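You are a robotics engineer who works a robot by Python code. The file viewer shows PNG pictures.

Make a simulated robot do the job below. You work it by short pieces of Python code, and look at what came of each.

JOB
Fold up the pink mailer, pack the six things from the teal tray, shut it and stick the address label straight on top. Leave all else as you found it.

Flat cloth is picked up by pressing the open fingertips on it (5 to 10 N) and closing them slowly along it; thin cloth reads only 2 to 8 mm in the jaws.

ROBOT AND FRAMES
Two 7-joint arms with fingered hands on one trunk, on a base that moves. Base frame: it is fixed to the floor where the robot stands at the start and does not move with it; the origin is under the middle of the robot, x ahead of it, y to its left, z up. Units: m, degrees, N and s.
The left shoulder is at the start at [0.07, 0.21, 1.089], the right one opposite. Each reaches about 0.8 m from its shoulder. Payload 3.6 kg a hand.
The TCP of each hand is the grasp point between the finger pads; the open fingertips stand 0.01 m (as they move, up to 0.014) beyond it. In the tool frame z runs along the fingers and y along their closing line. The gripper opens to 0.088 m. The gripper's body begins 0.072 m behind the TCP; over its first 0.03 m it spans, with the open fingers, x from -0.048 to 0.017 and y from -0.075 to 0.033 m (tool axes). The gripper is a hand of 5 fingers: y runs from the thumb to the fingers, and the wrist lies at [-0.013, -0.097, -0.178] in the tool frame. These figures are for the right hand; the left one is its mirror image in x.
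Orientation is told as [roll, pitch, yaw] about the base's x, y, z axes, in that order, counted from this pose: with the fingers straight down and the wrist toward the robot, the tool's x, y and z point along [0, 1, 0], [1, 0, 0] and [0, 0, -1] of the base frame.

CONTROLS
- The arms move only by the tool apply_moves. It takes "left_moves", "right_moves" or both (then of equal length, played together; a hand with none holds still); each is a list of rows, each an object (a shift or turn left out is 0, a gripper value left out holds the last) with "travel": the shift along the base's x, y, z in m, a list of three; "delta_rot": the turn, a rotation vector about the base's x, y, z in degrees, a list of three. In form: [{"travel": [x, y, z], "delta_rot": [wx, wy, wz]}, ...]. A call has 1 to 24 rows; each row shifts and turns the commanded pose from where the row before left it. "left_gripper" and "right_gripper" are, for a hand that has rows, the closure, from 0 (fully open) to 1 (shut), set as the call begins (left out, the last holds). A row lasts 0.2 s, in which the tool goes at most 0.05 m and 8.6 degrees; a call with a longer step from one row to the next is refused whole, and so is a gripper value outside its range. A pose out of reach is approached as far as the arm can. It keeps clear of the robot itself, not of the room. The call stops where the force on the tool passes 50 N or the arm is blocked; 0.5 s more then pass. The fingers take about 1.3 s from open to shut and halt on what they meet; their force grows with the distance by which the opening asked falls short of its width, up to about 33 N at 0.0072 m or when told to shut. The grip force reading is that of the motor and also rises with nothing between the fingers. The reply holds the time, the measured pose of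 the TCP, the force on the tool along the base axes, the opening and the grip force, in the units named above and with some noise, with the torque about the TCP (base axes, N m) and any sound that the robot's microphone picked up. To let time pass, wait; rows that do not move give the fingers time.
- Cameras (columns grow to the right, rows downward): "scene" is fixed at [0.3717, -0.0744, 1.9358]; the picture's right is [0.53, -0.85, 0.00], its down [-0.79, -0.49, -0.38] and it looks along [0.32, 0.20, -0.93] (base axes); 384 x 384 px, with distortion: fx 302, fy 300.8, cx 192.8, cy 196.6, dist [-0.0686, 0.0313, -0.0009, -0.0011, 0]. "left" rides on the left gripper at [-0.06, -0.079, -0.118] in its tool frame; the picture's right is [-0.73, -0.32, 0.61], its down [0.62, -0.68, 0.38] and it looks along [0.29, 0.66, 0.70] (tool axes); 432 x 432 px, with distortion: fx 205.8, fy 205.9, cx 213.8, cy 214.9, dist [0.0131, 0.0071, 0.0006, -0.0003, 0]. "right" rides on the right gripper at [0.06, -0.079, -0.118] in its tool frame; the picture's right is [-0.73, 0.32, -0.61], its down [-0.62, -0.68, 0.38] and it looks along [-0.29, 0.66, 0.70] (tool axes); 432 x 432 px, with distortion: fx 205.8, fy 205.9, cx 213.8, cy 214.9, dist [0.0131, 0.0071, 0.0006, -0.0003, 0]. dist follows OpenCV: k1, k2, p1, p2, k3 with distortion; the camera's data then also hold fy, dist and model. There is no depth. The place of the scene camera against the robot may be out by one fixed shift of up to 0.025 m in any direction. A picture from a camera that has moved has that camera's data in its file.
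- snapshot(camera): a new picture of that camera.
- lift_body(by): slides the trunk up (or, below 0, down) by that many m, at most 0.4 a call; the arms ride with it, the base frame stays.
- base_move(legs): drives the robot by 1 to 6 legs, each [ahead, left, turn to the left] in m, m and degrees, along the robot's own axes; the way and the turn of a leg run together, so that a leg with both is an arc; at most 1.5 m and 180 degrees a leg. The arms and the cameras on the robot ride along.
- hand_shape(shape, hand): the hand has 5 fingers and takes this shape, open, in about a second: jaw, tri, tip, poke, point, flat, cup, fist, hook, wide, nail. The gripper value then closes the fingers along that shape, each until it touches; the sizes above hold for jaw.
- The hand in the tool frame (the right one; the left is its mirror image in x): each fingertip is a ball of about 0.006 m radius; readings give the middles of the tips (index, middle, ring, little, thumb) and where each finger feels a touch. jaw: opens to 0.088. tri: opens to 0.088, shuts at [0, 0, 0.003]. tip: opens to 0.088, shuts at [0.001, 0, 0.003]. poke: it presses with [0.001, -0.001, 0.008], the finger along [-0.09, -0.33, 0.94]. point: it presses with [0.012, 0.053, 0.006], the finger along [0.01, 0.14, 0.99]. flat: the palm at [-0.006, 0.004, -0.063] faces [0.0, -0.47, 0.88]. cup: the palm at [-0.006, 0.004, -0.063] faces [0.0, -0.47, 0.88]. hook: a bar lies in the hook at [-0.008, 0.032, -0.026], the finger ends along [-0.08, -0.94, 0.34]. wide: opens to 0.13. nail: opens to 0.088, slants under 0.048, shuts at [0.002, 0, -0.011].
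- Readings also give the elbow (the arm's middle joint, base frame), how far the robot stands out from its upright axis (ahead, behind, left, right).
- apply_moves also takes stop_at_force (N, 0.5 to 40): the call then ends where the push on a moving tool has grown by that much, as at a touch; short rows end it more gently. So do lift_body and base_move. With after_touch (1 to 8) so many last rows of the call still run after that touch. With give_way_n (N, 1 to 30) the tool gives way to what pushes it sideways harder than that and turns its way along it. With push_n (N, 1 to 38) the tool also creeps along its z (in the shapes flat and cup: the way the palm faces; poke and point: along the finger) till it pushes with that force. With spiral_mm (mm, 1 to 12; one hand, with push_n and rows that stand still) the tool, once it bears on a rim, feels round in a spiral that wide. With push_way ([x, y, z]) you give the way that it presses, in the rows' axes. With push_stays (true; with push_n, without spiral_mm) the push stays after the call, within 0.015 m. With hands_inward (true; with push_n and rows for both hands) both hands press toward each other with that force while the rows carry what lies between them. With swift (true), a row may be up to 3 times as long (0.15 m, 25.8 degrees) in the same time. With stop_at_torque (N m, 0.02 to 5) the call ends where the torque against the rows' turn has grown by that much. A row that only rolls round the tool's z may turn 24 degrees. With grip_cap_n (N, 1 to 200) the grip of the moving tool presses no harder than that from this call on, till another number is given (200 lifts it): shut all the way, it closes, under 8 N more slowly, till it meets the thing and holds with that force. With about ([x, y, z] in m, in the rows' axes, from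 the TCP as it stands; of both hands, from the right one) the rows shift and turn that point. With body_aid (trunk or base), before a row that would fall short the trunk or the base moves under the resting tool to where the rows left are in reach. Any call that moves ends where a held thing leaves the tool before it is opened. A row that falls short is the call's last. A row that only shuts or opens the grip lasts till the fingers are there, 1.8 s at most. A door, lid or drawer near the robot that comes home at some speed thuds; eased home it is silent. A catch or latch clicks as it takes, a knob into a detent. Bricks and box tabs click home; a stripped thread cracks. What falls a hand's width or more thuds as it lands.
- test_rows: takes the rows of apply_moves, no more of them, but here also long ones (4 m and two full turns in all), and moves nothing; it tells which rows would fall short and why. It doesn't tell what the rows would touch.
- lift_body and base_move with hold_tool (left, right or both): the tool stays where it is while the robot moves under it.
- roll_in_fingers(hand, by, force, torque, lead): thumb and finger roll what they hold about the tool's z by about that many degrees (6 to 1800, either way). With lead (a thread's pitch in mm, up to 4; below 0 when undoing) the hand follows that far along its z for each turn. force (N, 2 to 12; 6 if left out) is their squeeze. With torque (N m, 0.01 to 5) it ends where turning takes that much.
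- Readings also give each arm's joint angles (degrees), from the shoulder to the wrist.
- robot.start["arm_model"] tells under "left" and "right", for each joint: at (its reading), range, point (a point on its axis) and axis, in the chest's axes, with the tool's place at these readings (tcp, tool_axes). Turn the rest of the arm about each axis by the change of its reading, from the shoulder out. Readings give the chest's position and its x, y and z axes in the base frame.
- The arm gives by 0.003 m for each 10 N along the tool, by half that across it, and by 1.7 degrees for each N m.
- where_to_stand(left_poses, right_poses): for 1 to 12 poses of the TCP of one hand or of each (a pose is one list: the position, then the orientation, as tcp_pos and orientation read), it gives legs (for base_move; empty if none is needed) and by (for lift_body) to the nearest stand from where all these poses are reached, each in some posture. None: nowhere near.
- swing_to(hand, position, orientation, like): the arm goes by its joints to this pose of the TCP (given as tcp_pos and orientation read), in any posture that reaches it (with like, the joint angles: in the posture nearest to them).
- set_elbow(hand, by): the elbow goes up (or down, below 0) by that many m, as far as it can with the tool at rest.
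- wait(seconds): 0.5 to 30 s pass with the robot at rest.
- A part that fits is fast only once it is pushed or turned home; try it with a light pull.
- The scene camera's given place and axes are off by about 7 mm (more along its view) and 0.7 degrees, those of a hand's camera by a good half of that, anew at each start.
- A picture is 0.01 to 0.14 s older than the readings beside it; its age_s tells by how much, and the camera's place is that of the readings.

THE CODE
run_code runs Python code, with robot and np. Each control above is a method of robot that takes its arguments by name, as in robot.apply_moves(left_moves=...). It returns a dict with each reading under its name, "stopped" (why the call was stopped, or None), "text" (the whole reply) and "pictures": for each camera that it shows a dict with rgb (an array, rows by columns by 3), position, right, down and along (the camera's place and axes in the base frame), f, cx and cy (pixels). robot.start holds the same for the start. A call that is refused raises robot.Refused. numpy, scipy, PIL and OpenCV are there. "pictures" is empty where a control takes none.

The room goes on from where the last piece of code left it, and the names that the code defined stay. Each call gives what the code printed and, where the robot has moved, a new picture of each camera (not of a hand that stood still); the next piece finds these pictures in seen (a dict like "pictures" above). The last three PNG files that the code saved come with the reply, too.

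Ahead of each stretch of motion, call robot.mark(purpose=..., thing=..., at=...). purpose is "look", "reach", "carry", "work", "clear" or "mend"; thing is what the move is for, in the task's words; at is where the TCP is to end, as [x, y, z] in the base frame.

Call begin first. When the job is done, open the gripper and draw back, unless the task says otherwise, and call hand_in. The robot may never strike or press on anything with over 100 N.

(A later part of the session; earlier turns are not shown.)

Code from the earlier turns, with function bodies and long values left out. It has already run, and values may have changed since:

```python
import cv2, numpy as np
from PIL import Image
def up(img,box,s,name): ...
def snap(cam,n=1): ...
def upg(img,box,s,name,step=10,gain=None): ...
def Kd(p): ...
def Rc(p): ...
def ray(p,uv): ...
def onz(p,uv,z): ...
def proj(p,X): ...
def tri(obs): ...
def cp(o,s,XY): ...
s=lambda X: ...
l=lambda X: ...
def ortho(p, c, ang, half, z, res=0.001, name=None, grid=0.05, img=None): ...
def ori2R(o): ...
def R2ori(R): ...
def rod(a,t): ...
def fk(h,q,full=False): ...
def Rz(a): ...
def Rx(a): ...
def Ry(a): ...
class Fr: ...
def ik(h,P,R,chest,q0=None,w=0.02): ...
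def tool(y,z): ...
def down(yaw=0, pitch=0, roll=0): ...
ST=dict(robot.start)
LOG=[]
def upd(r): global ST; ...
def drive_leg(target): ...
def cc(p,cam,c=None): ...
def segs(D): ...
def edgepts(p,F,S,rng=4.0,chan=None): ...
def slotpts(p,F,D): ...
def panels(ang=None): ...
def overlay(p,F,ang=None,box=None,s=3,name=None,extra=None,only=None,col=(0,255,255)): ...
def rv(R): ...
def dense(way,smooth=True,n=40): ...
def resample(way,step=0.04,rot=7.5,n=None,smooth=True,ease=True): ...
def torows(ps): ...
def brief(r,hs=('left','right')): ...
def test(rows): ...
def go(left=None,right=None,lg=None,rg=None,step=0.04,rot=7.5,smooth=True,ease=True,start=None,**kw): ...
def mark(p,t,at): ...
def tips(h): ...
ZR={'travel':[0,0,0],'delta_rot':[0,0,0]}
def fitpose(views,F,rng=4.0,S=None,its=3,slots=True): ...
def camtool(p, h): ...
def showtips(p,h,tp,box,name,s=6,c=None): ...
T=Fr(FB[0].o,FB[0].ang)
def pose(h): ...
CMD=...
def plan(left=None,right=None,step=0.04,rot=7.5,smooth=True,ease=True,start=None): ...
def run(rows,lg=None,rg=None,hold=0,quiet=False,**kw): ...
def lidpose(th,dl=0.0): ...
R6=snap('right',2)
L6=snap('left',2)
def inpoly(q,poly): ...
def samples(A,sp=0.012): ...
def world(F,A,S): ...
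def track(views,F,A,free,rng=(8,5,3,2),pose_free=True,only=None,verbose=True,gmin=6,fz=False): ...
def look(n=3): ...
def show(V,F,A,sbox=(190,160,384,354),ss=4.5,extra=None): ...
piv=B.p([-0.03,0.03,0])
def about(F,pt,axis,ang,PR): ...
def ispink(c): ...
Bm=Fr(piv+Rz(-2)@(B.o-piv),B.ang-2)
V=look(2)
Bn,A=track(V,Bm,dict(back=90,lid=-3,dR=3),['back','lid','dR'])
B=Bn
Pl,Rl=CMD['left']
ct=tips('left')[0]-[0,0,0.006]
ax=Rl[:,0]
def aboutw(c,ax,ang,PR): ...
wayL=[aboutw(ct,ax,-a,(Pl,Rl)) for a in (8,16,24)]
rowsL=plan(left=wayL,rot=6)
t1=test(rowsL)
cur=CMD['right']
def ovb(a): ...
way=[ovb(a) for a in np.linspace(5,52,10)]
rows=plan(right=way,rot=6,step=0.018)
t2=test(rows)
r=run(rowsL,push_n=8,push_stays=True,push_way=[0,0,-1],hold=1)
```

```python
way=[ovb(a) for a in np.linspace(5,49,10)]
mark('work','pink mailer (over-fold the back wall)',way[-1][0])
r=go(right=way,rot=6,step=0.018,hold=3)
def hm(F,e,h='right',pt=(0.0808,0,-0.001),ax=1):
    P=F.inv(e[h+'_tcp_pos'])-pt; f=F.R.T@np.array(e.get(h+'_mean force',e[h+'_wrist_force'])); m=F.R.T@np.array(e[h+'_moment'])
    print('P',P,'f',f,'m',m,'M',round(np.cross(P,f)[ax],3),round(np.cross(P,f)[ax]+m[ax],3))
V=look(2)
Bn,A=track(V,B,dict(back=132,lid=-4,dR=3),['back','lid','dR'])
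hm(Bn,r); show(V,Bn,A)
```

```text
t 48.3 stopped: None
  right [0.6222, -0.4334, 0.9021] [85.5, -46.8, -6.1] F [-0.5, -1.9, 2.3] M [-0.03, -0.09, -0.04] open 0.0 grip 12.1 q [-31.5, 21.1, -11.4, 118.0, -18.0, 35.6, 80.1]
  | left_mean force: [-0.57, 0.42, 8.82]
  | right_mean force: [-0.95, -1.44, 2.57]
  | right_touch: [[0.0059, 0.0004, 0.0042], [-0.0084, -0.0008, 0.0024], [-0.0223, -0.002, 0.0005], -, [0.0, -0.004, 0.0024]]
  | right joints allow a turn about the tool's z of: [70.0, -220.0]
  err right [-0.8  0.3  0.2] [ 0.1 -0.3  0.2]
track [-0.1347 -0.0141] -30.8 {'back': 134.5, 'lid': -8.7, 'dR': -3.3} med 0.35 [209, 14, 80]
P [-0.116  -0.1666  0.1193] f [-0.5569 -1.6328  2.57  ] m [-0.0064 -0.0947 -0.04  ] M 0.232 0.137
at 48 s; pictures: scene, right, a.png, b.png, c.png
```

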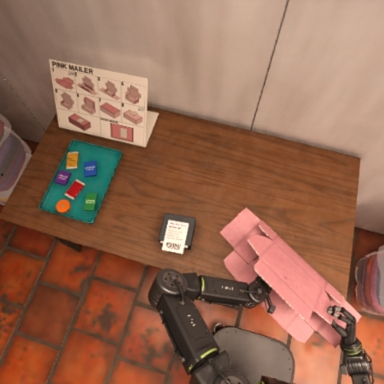

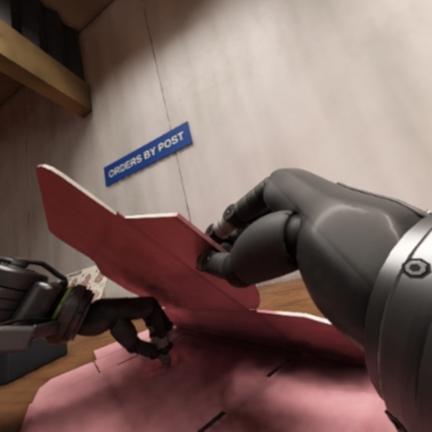

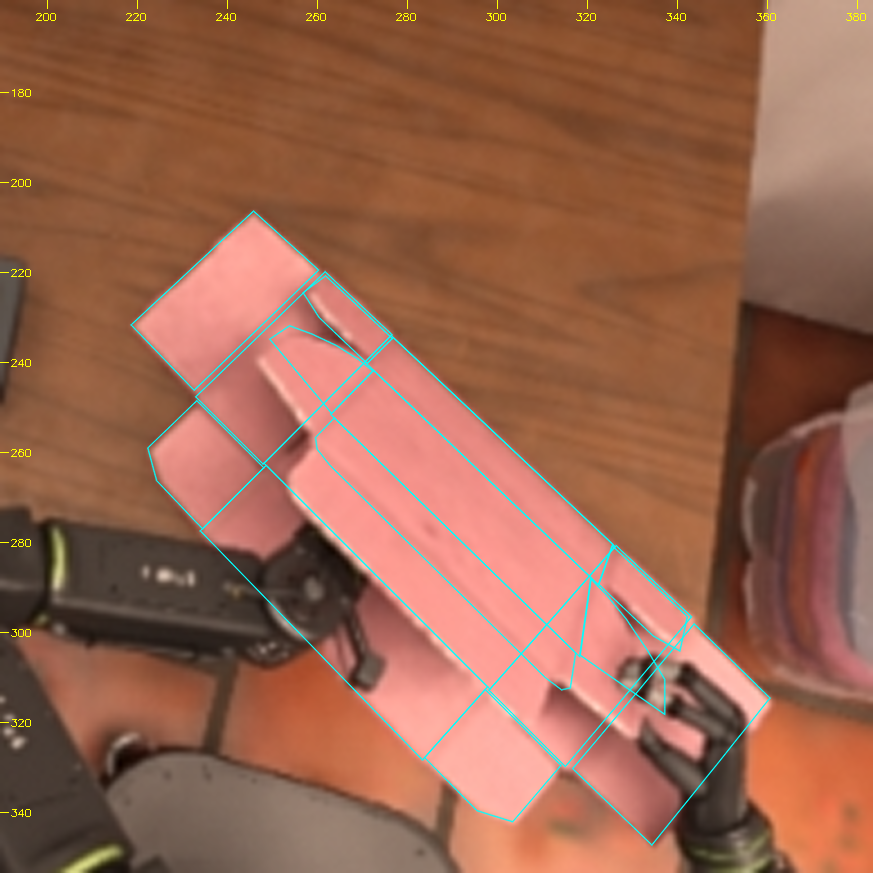

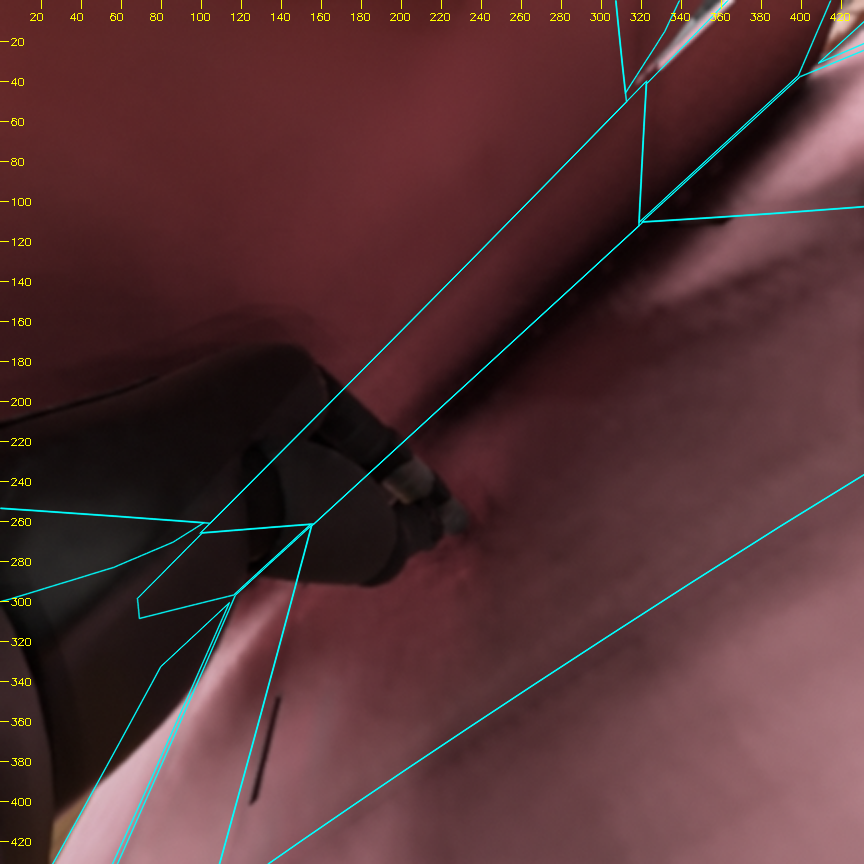

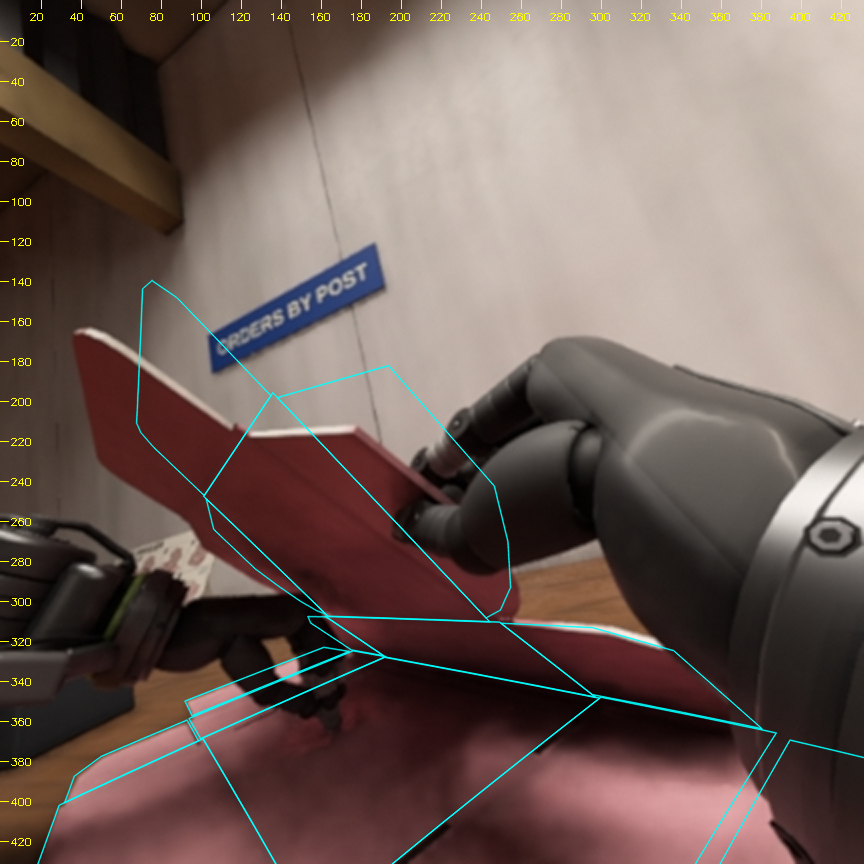

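```python
B=Bn
way=[ovb(a) for a in np.linspace(44,5,9)]
mark('work','pink mailer (ease the back wall upright)',way[-1][0])
r=go(right=way,rot=6,step=0.018,hold=5)
V=look(2)
Bn,A=track(V,B,dict(back=90,lid=0,dR=0),['back','lid','dR'])
hm(Bn,r); show(V,Bn,A)
```

```text
t 51.1 stopped: None
  right [0.7329, -0.4606, 0.9513] [89.6, -12.9, -8.6] F [0.3, 0.4, -3.5] M [-0.01, 0.06, -0.06] open 0.0 grip 12.0 q [-18.2, 37.0, -10.6, 125.3, 2.8, 1.8, 107.1]
  | left_mean force: [-0.52, 1.71, 8.8]
  | right_mean force: [0.1, -0.36, -3.56]
  | right_touch: [[0.0079, 0.0012, 0.0044], [-0.0083, -0.0033, 0.0024], [-0.0226, -0.0049, -0.0008], -, [0.001, -0.004, 0.0027]]
  | right joints allow a turn about the tool's z of: [200.0, -360.0]
  err right [-0.5  0.6  1.6] [ 0.   0.1 -0. ]
track [-0.1351 -0.0133] -30.9 {'back': 90.1, 'lid': 2.6, 'dR': 3.4} med 0.34 [218, 76, 182]
P [-0.0008 -0.1654  0.1685] f [ 0.1883 -0.3227 -3.56  ] m [-0.0249  0.0555 -0.06  ] M 0.029 0.084
at 51 s; pictures: scene, right, a.png, b.png, c.png
```

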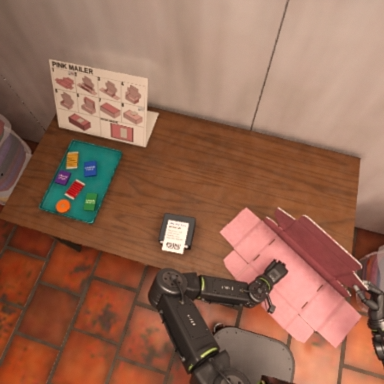

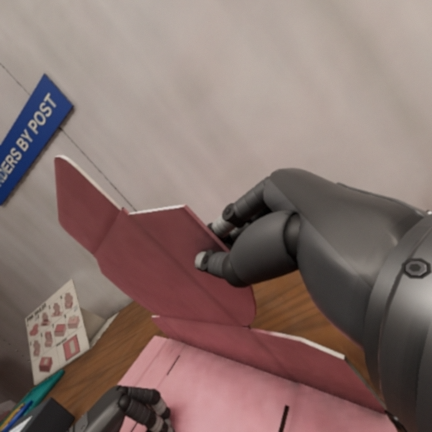

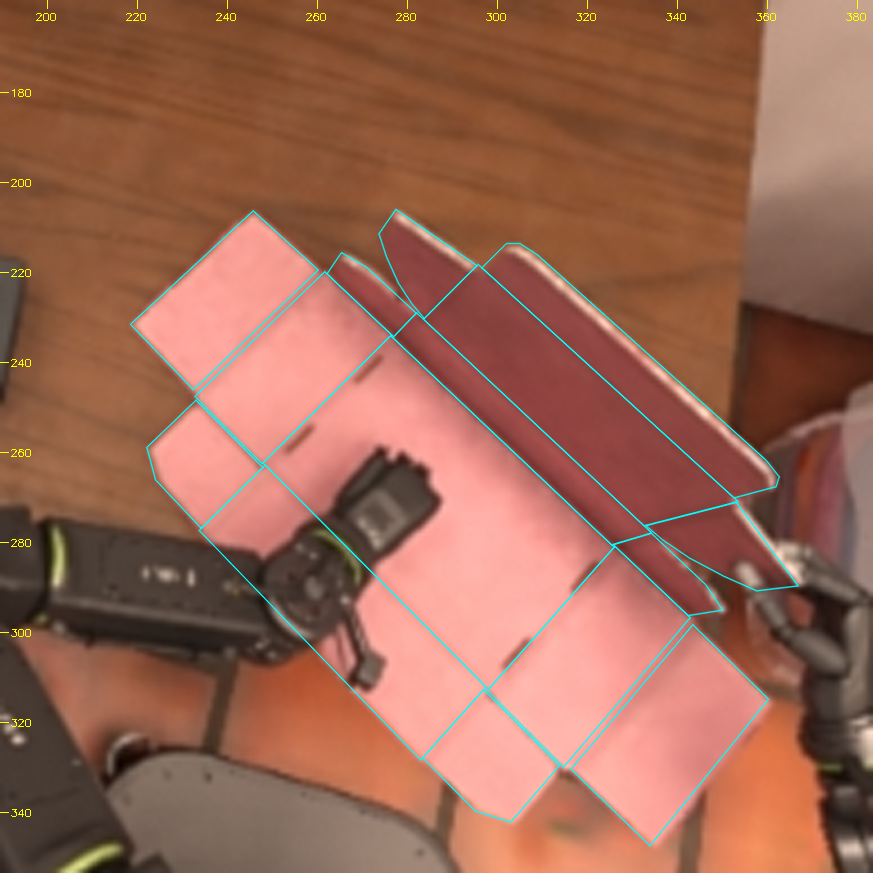

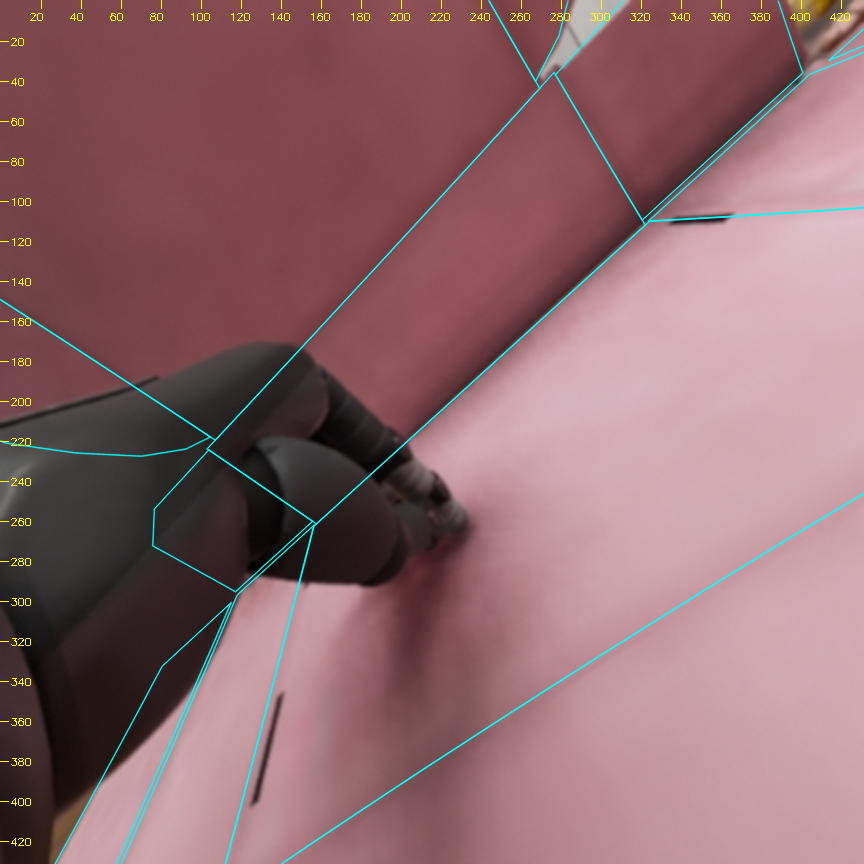

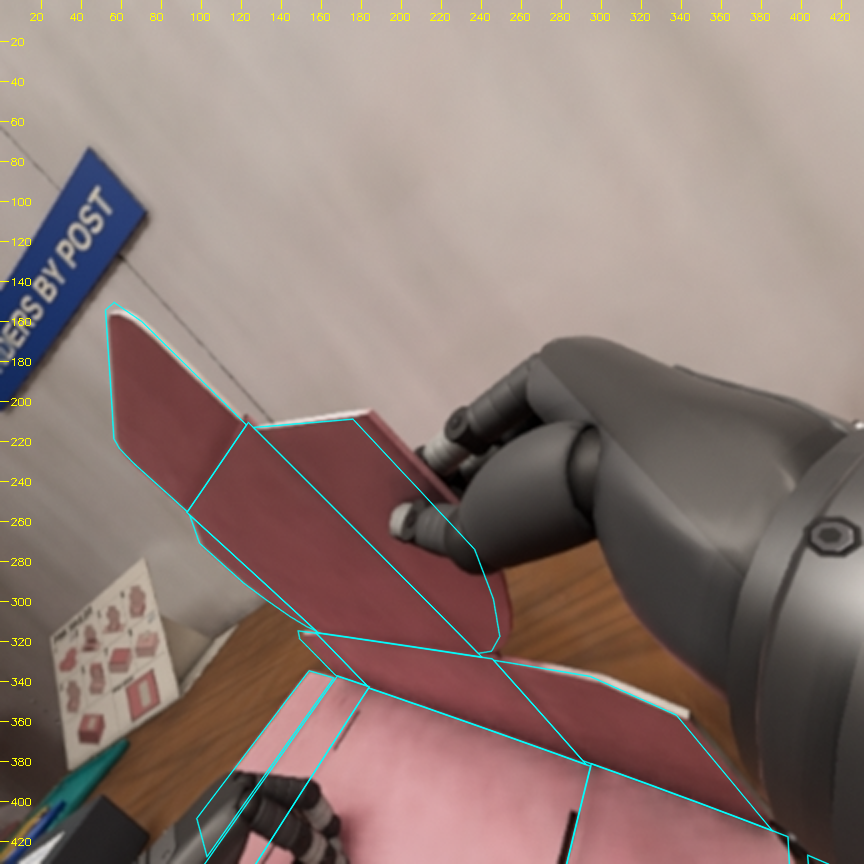

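```python
B=Bn
mark('clear','pink mailer (lid side flap)',CMD['right'][0])
r=run({'right':[ZR]},rg=0.0)
r2=upd(robot.wait(seconds=1.0)); print(r2['right_mean force'],r2.get('right_touch'))
V=look(2)
Bn,A=track(V,B,dict(back=82,lid=0,dR=0),['back','lid','dR'],rng=(14,8,5,3,2))
hm(Bn,r2); show(V,Bn,A)
```

```text
t 56.3 stopped: None
  right [0.7323, -0.4591, 0.9509] [89.6, -12.9, -8.6] F [0.6, -0.3, -0.2] M [0.01, -0.01, 0.03] open 0.0801 grip 0.1 q [-18.1, 37.1, -10.6, 125.3, 2.8, 1.8, 107.2]
  | left_mean force: [-0.42, 1.25, 8.46]
  | right_mean force: [0.23, -0.07, -0.33]
  | right joints allow a turn about the tool's z of: [200.0, -360.0]
  err right [-0.7  0.6  2.2] [ 0. -0.  0.]
[0.13, 0.1, -0.08] None
track [-0.1361 -0.0142] -31.1 {'back': 78.7, 'lid': 1.1, 'dR': -0.0} med 0.43 [226, 75, 168]
P [-0.0009 -0.1625  0.1681] f [ 0.0999  0.1301 -0.08  ] m [0.   0.   0.04] M 0.017 0.017
at 60 s; pictures: scene, right, a.png, b.png, c.png
```

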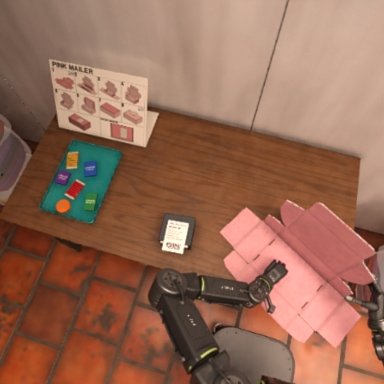

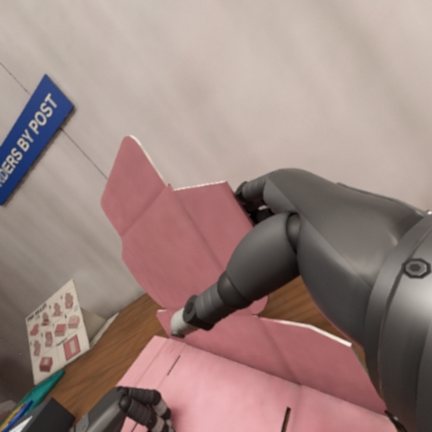

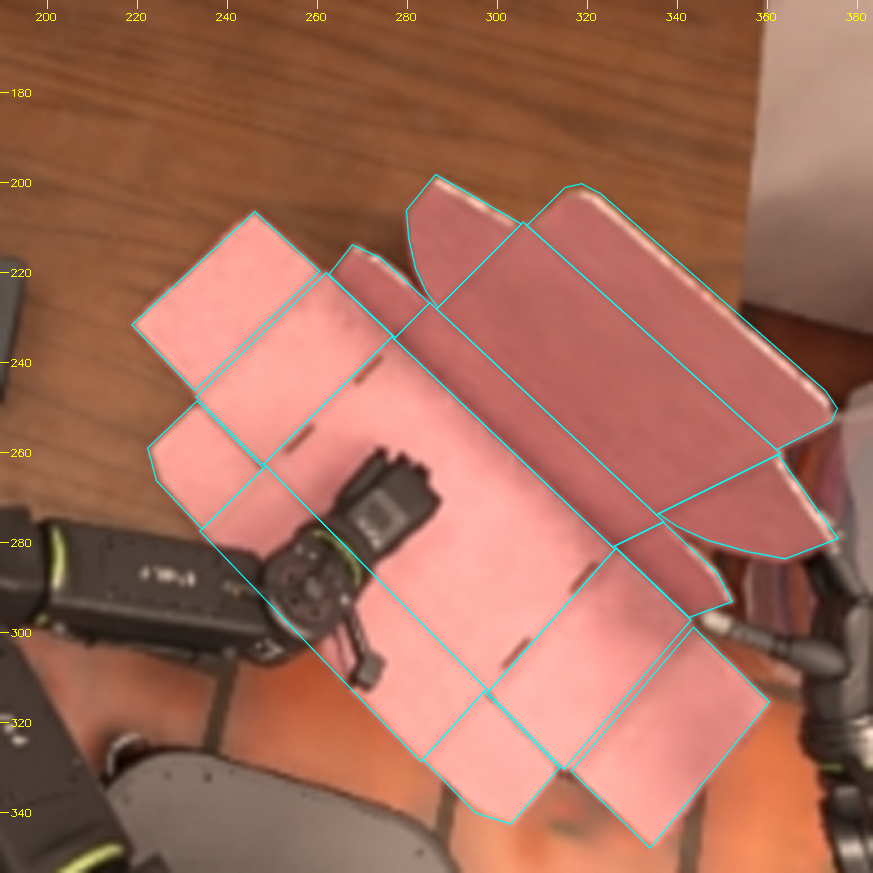

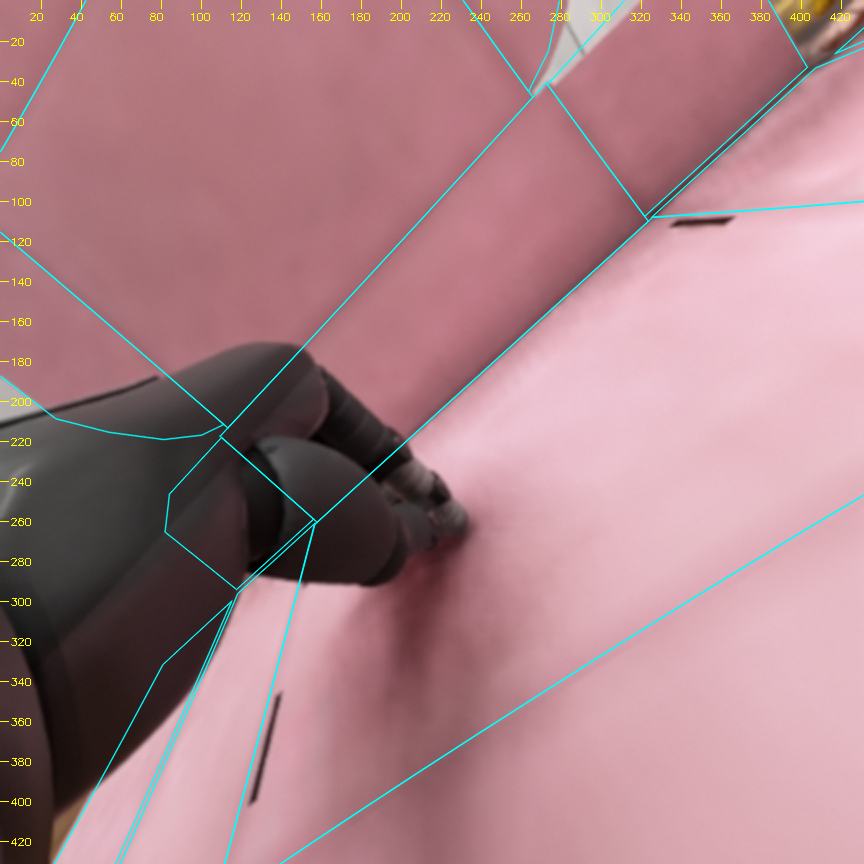

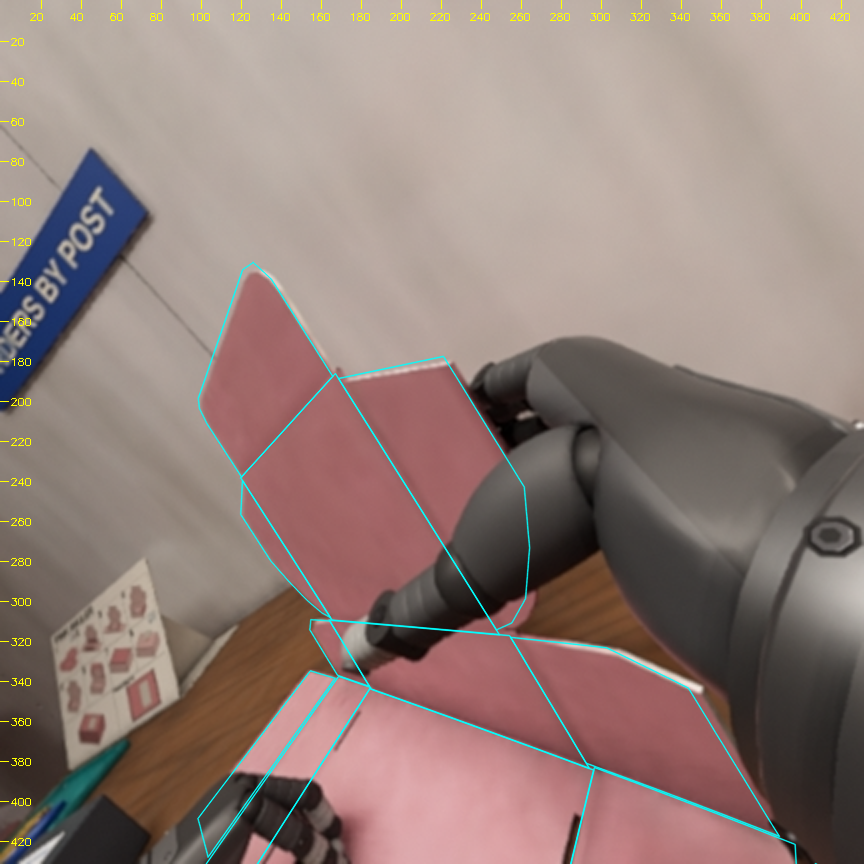

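```python
B=Bn; STATE=dict(A)
MCP=np.array([[0.012,0.020,-0.083],[-0.006,0.021,-0.085],[-0.023,0.018,-0.088],[-0.039,0.011,-0.097]])
def handcaps(tp,h='right'):
    tp=np.array(tp,float).copy(); sg=1 if h=='right' else -1; tp[:,0]*=sg; C=[]
    for i in range(4):
        a,b=MCP[i],tp[i]; d=b-a; L=np.linalg.norm(d); d/=L; n=np.array([0,d[2],-d[1]]); n/=np.linalg.norm(n)
        bul=np.sqrt(max(0.096**2-L*L,0))*0.42
        p1=a+d*L*0.45+n*bul; p2=a+d*L*0.77+n*bul*0.65
        C+=[(a,p1,.009,'f%dp'%i),(p1,p2,.0078,'f%dm'%i),(p2,b,.0063,'f%d'%i)]
        C.append((a,np.array([-0.013+(a[0]+0.013)*0.7,-0.05,-0.122]),.0125,'palm'))
    a=np.array([0.003,-0.028,-0.092]); b=tp[4]; d=b-a; L=np.linalg.norm(d); d/=L; n=-np.array([0,d[2],-d[1]]); n/=np.linalg.norm(n)
    bul=np.sqrt(max(0.098**2-L*L,0))*0.42; p1=a+d*L*0.38+n*bul*.9; p2=a+d*L*0.72+n*bul*.8
    C+=[(a,p1,.014,'tb'),(p1,p2,.0095,'tm'),(p2,b,.007,'t')]
    C+=[(np.array([-0.013,-0.068,-0.138]),np.array([-0.013,-0.075,-0.148]),.033,'flange'),(np.array([-0.013,-0.097,-0.178]),np.array([-0.013,-0.097,-0.1781]),.05,'wrist'),
        (np.array([0.064,-0.088,-0.128]),np.array([0.064,-0.088,-0.1281]),.019,'cam'),(np.array([0.064,-0.088,-0.128]),np.array([0.01,-0.08,-0.15]),.007,'cam')]
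    m=np.array([sg,1,1]); pts=[];rad=[];nm=[]
    for a,b,r_,n_ in C:
        k=max(2,int(np.linalg.norm(b-a)/0.005)+1)
        for t in np.linspace(0,1,k): pts.append((a+(b-a)*t)*m); rad.append(r_); nm.append(n_)
    return np.array(pts),np.array(rad),np.array(nm)
def drawhand(im,q,box,s,PR,HC,col=(0,255,0),every=2):
    X=PR[0]+HC[0]@PR[1].T
    for x,r_ in list(zip(X,HC[1]))[::every]:
        d=(x-q['position'])@q['along']
        if d<0.03 or d/np.linalg.norm(x-q['position'])<0.5: continue
        uv=(proj(q,x)-[box[0]-.5,box[1]-.5])*s; cv2.circle(im,tuple(np.round(uv).astype(int)),int(q['f']*r_/d*s),col,1,cv2.LINE_AA)
    return im
HCL=handcaps(ST['left_fingertips'],'left'); HCR=handcaps(ST['right_fingertips'],'right')
print(ST['right_fingertips'])
q=cc(V[0][1],'scene'); box=(230,240,384,384); im=overlay(q,None,None,box,7); drawhand(im,q,box,7,pose('left'),HCL,every=4); drawhand(im,q,box,7,pose('right'),HCR,every=4); Image.fromarray(im).save('a.png')
q=cc(V[2][1],'right'); box=(0,150,432,432); im=overlay(q,None,None,box,2.5); drawhand(im,q,box,2.5,pose('left'),HCL,every=3); drawhand(im,q,box,2.5,pose('right'),HCR,(255,255,0),every=3); Image.fromarray(im).save('b.png')
q=cc(R6,'right'); box=(0,332,220,432); im=overlay(q,None,None,box,5); drawhand(im,q,box,5,camtool(L6,'left'),HCL,every=3); Image.fromarray(im).save('c.png')
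```

```text
[[0.0048, 0.0491, 0.0014], [-0.0084, 0.0493, 0.004], [-0.0228, 0.0503, 0.0009], [-0.036, 0.0479, -0.0161], [-0.0006, -0.0498, 0.0016]]
at 67 s; pictures: a.png, b.png, c.png
```

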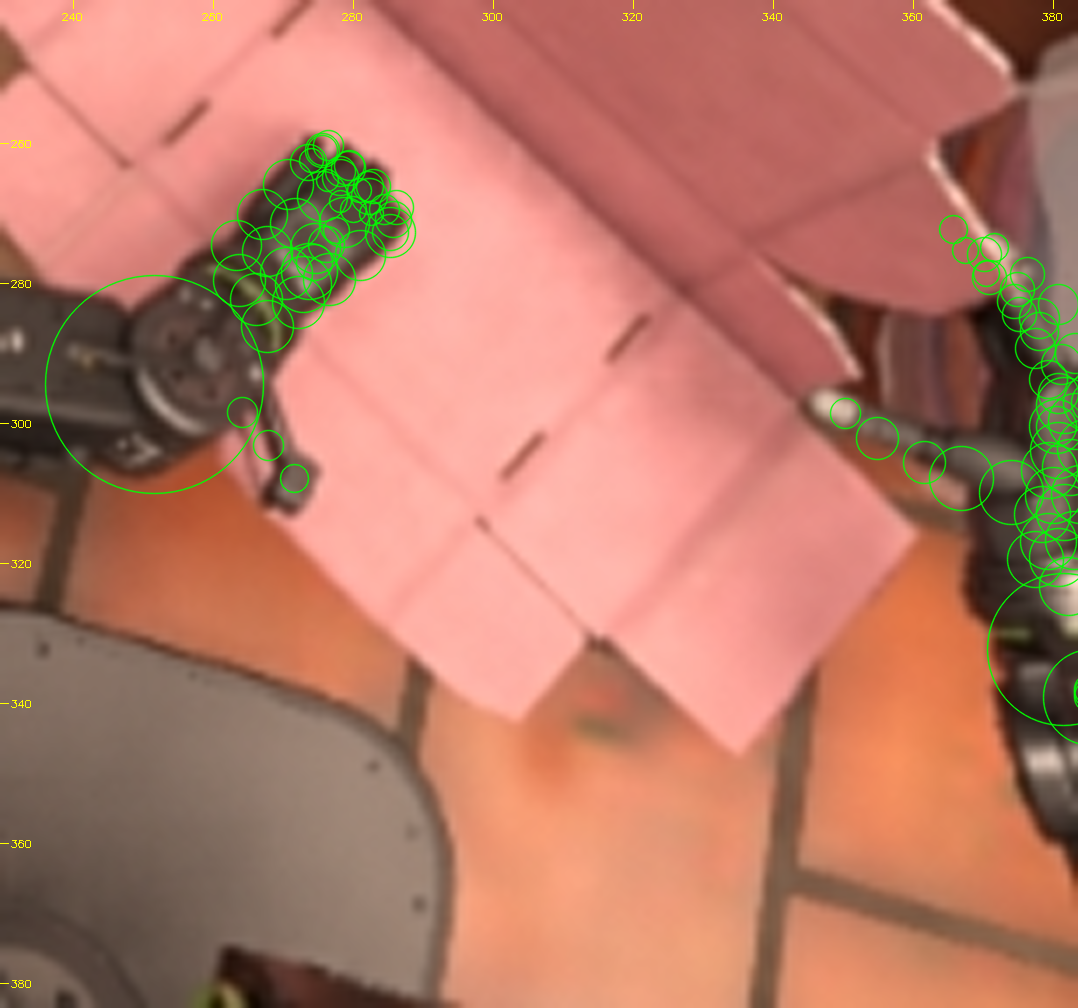

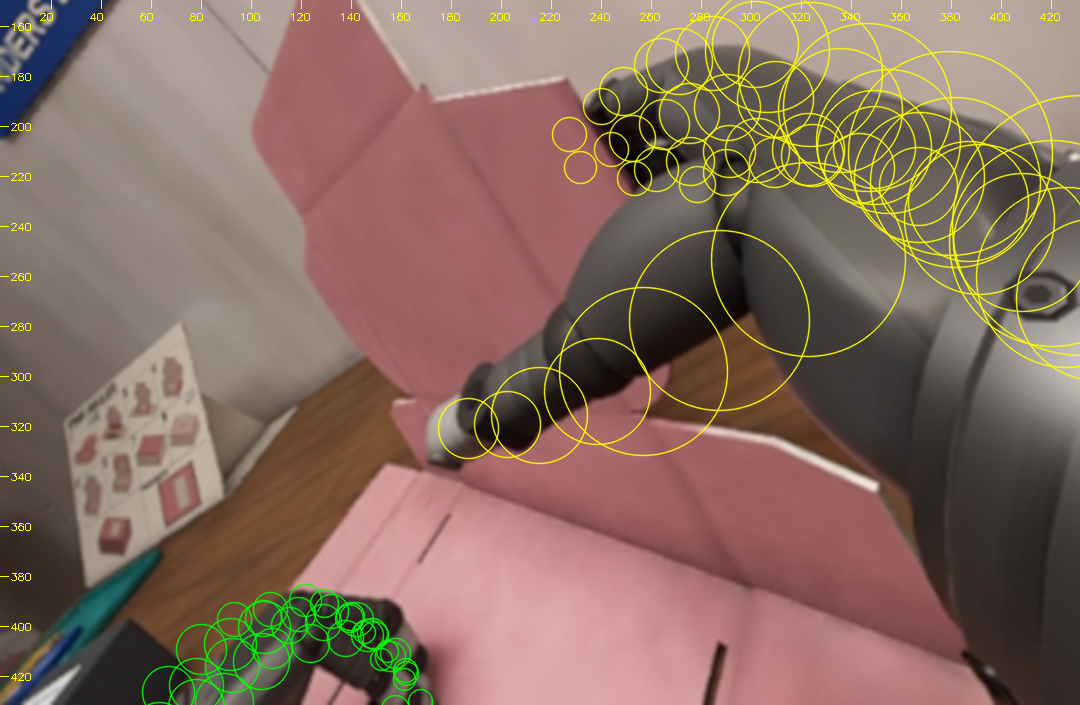

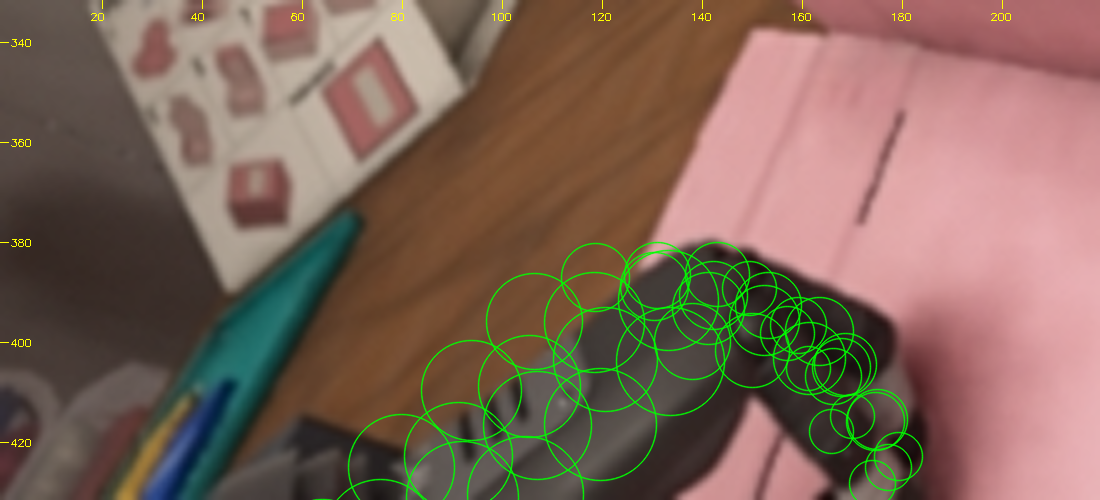

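```python
MCP=np.array([[0.012,0.020,-0.079],[-0.006,0.021,-0.080],[-0.023,0.018,-0.084],[-0.039,0.011,-0.093]])
def handcaps(tp,h='right',tb=(0.003,-0.021,-0.088)):
    tp=np.array(tp,float).copy(); sg=1 if h=='right' else -1; tp[:,0]*=sg; C=[]
    for i in range(4):
        a,b=MCP[i],tp[i]; d=b-a; L=np.linalg.norm(d); d/=L; n=np.array([0,d[2],-d[1]]); n/=np.linalg.norm(n)
        bul=np.sqrt(max(0.094**2-L*L,0))*0.42
        p1=a+d*L*0.45+n*bul; p2=a+d*L*0.77+n*bul*0.65
        C+=[(a,p1,.009,'f%dp'%i),(p1,p2,.0078,'f%dm'%i),(p2,b,.006,'f%d'%i)]
        C.append((a,np.array([-0.013+(a[0]+0.013)*0.7,-0.05,-0.118]),.0125,'palm'))
    a=np.array(tb); b=tp[4]; d=b-a; L=np.linalg.norm(d); d/=L; n=-np.array([0,d[2],-d[1]]); n/=np.linalg.norm(n)
    bul=np.sqrt(max(0.096**2-L*L,0))*0.42; p1=a+d*L*0.38+n*bul*.9; p2=a+d*L*0.72+n*bul*.9
    C+=[(a,p1,.014,'tb'),(p1,p2,.0095,'tm'),(p2,b,.0065,'t')]
    C+=[(np.array([-0.013,-0.062,-0.13]),np.array([-0.013,-0.075,-0.148]),.031,'flange'),(np.array([-0.013,-0.09,-0.168]),np.array([-0.013,-0.097,-0.178]),.042,'wrist'),
        (np.array([0.064,-0.088,-0.128]),np.array([0.064,-0.088,-0.1281]),.018,'cam'),(np.array([0.064,-0.088,-0.128]),np.array([0.01,-0.08,-0.15]),.007,'cam')]
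    m=np.array([sg,1,1]); pts=[];rad=[];nm=[]
    for a,b,r_,n_ in C:
        k=max(2,int(np.linalg.norm(b-a)/0.004)+1)
        for t in np.linspace(0,1,k): pts.append((a+(b-a)*t)*m); rad.append(r_); nm.append(n_)
    return np.array(pts),np.array(rad),np.array(nm)
def pdist(Xl,M,pts):
    Mi=np.linalg.inv(M); q=Xl@Mi[:3,:3].T+Mi[:3,3]; loc=(np.c_[pts,np.ones(len(pts))]@Mi.T)[:,:2]
    d2=np.full(len(q),9.)
    for a,b in zip(loc,np.roll(loc,-1,0)):
        t=np.clip((q[:,:2]-a)@(b-a)/((b-a)@(b-a)),0,1); d2=np.minimum(d2,np.linalg.norm(q[:,:2]-a-t[:,None]*(b-a),axis=1))
    d2[inpoly(q[:,:2],loc)]=0
    return np.hypot(d2,q[:,2]+0.0005),q
def clear(F,A,PR,HC,skip=(),lim=0.012,table=True):
    X=PR[0]+HC[0]@PR[1].T; Xl=F.inv(X); out={}
    for n,(M,pts) in panels(A).items():
        if n in skip: continue
        d,q=pdist(Xl,M,pts); d=d-HC[1]-0.001; i=d.argmin()
        if d[i]<lim: out[n]=(round(float(d[i])*1000),str(HC[2][i]))
    if table:
        Xt=T.inv(X); dd=np.linalg.norm(np.clip(np.c_[-0.255-Xt[:,0],-0.244-Xt[:,1],Xt[:,2]+0.002],0,None),axis=1)-HC[1]; i=dd.argmin()
        if dd[i]<lim: out['table']=(round(float(dd[i])*1000),str(HC[2][i]))
    return out
def hh(PR1,H1,PR2,H2):
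    X=PR1[0]+H1[0]@PR1[1].T; Y=PR2[0]+H2[0]@PR2[1].T; D=np.linalg.norm(X[:,None]-Y[None],axis=2)-H1[1][:,None]-H2[1][None]; i,j=np.unravel_index(D.argmin(),D.shape)
    return round(float(D[i,j])*1000),str(H1[2][i]),str(H2[2][j])
def touchpose(F,A,name,loc,Rb,HC,ref,side=-1,gap=0.0):
    # hand orientation Rb (blank frame); tool point ref over panel point loc on its outer side, slid along the normal till the hand touches
    M,pts=panels(A)[name]; n=M[:3,2]*side; P0=M[:3,:3]@np.array([loc[0],loc[1],0])+M[:3,3]-Rb@np.array(ref)
    for s_ in np.arange(0.06,-0.03,-0.0005):
        d,q=pdist(P0+n*s_+HC[0]@Rb.T,M,pts); d=d-HC[1]-0.001; i=d.argmin()
        if d[i]<=0: break
    return (F.p(P0+n*(s_+gap)),F.r(Rb)),(str(HC[2][i]),(q[i,:2]*1000).round())
JAWR=handcaps(ST['right_fingertips'],'right'); HCL=handcaps(ST['left_fingertips'],'left')
RE=Rx(-22)@tool([1,0,0],[0,1,0]); print(RE[:,2])
refm=[-0.009,0.05,0.003]; ear=[]
for psi in [0,15,30,45,60,75,90,105,120,130,138]:
    Ax={**STATE,'eBR':psi}; Rb=Rz(np.interp(psi,[0,60,138],[5,0,-12]))@RE
    PR,c=touchpose(B,Ax,'eBR',(0.042,-0.058),Rb,JAWR,refm); ear.append(PR)
    print(psi,B.inv(PR[0]),c,clear(B,Ax,PR,JAWR,('eBR',)),hh(PR,JAWR,CMD['left'],HCL))
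Pc,Rc_=CMD['right']; pc=B.inv(Pc); e0=B.inv(ear[0][0])
app=[(B.p(pc+[0.004,-0.05,-0.015]),Rc_),(B.p([e0[0]+0.012,-0.228,e0[2]+0.025]),ear[0][1]),(B.p(e0+[0.012,-0.005,0.0]),ear[0][1])]
for PR in resample([CMD['right']]+app,0.012)[::1]: print(B.inv(PR[0]),clear(B,STATE,PR,JAWR))
rows=plan(right=app+ear,step=0.016,rot=6); t=test(rows)
```

```text
[ 0.      0.9272 -0.3746]
0 [ 0.0499 -0.1838  0.0485] ('f0', array([ 55., -54.])) {} (186, 't', 'f0p')
15 [ 0.0357 -0.1838  0.0513] ('f0', array([ 55., -55.])) {} (182, 't', 'palm')
30 [ 0.0208 -0.1798  0.0543] ('f0', array([ 55., -57.])) {} (171, 't', 'cam')
45 [ 0.0075 -0.1724  0.0569] ('f0', array([ 55., -58.])) {} (155, 't', 'cam')
60 [-0.0044 -0.1608  0.0593] ('f0', array([ 55., -59.])) {} (138, 't', 'cam')
75 [-0.013  -0.1455  0.061 ] ('f0', array([ 55., -60.])) {} (119, 't', 'cam')
90 [-0.0177 -0.1284  0.062 ] ('f0', array([ 55., -61.])) {} (102, 't', 'cam')
105 [-0.018  -0.11    0.0621] ('f0', array([ 55., -62.])) {} (89, 't', 'cam')
120 [-0.0139 -0.0922  0.0614] ('f0', array([ 55., -62.])) {} (82, 't', 'cam')
130 [-0.0089 -0.0813  0.0604] ('f0', array([ 55., -63.])) {} (71, 't', 'palm')
138 [-0.0037 -0.0733  0.0594] ('f0', array([ 55., -63.])) {} (62, 't', 'palm')
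[ 0.0822 -0.1633  0.1663] {'dR': (6, 'f0')}
[ 0.0829 -0.1689  0.1652] {'dR': (7, 'f0')}
[ 0.0843 -0.1801  0.163 ] {'dR': (9, 'f0')}
[ 0.0857 -0.1913  0.1606] {'dR': (10, 'f0')}
[ 0.0868 -0.2024  0.1575] {}
[ 0.0866 -0.2125  0.1523] {}
[ 0.0825 -0.2167  0.1424] {}
[ 0.0781 -0.2198  0.1322] {}
[ 0.0738 -0.2223  0.1218] {}
[ 0.0699 -0.2244  0.1112] {}
[ 0.0664 -0.2261  0.1003] {}
[ 0.0636 -0.2273  0.0892] {}
[ 0.0621 -0.2279  0.0778] {}
[ 0.0619 -0.2243  0.0675] {}
[ 0.0617 -0.2147  0.0611] {'eBR': (12, 'f0')}
[ 0.0617 -0.2044  0.056 ] {'eBR': (10, 'f0')}
[ 0.0618 -0.194   0.051 ] {'eBR': (11, 'f0')}
[ 0.0619 -0.1888  0.0485] {'eBR': (11, 'f0')}
TEST 24 rows: every row is in reach
right fingertips at the last pose, as now bent (base frame): [[0.72, -0.37, 0.847], [0.719, -0.374, 0.833], [0.715, -0.381, 0.821], [0.704, -0.398, 0.816], [0.63, -0.328, 0.843]]
at 69 s; pictures: scene
```

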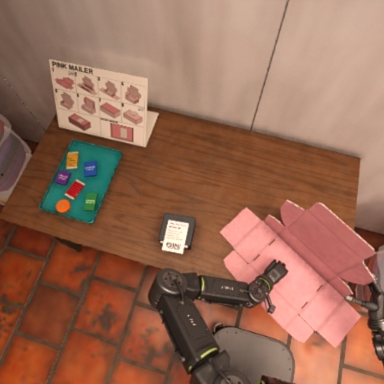

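```python
ear=[]
for psi in [0,15,30,45,60,75,90,105,120,130,138]:
    Ax={**STATE,'eBR':psi,'back':np.interp(psi,[0,15,45,90,138],[79,88,88,79,69])}; Rb=Rz(np.interp(psi,[0,60,138],[5,0,-12]))@RE
    PR,c=touchpose(B,Ax,'eBR',(0.040,-0.056),Rb,JAWR,refm); ear.append(PR)
e0=B.inv(ear[0][0])
app=[(B.p(pc+[0.002,-0.05,-0.015]),Rc_),(B.p([e0[0]+0.012,-0.228,e0[2]+0.025]),ear[0][1]),(B.p(e0+[0.012,-0.008,0.0]),ear[0][1])]
mark('reach','pink mailer (back right ear)',app[-1][0])
r=go(right=app,step=0.03,rot=6)
mark('work','pink mailer (fold the back right ear in)',ear[-1][0])
r=go(right=ear,step=0.016,rot=6,hold=2)
V=look(2)
Bn,A=track(V,B,{**STATE,'back':72,'eBR':136},['back','lid','eBR'],rng=(14,8,5,3,2))
print(B.R.T@r['right_mean force']); show(V,Bn,A)
```

```text
t 71.5 stopped: None
  right [0.7068, -0.4807, 0.8306] [67.8, 0.2, -10.4] F [0.8, -5.9, 1.3] M [-0.11, -0.02, -0.26] open 0.0801 grip 0.1 q [-24.2, 41.0, -15.1, 124.4, -0.9, -15.9, 106.8]
  | right_touch: [-, -, [-0.0212, 0.0591, 0.0027], -, -]
  | right joints allow a turn about the tool's z of: [130.0, -320.0]
  err right [ 0.6  0.7 -0.2] [-0.4  0.  -0.6]
t 76.5 stopped: None
  right [0.6834, -0.3543, 0.8463] [68.0, 0.2, -26.8] F [-0.3, -0.7, -0.6] M [0.0, 0.03, 0.0] open 0.0801 grip 0.1 q [-23.2, 1.6, -26.6, 124.4, -35.8, -33.6, 103.9]
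  | left_mean force: [0.54, -0.31, 8.35]
  | right_mean force: [0.1, 0.1, 0.03]
  | right joints allow a turn about the tool's z of: [20.0, -290.0]
  err right [-0.5  0.3  0.8] [-0.1 -0.   0.3]
track [-0.1329 -0.0072] -27.8 {'back': 53.4, 'lid': 27.5, 'eBR': 136.0} med 0.48 [169, 40, 63]
[0.0709 0.1224 0.03  ]
at 79 s; pictures: scene, right, a.png, b.png, c.png
```

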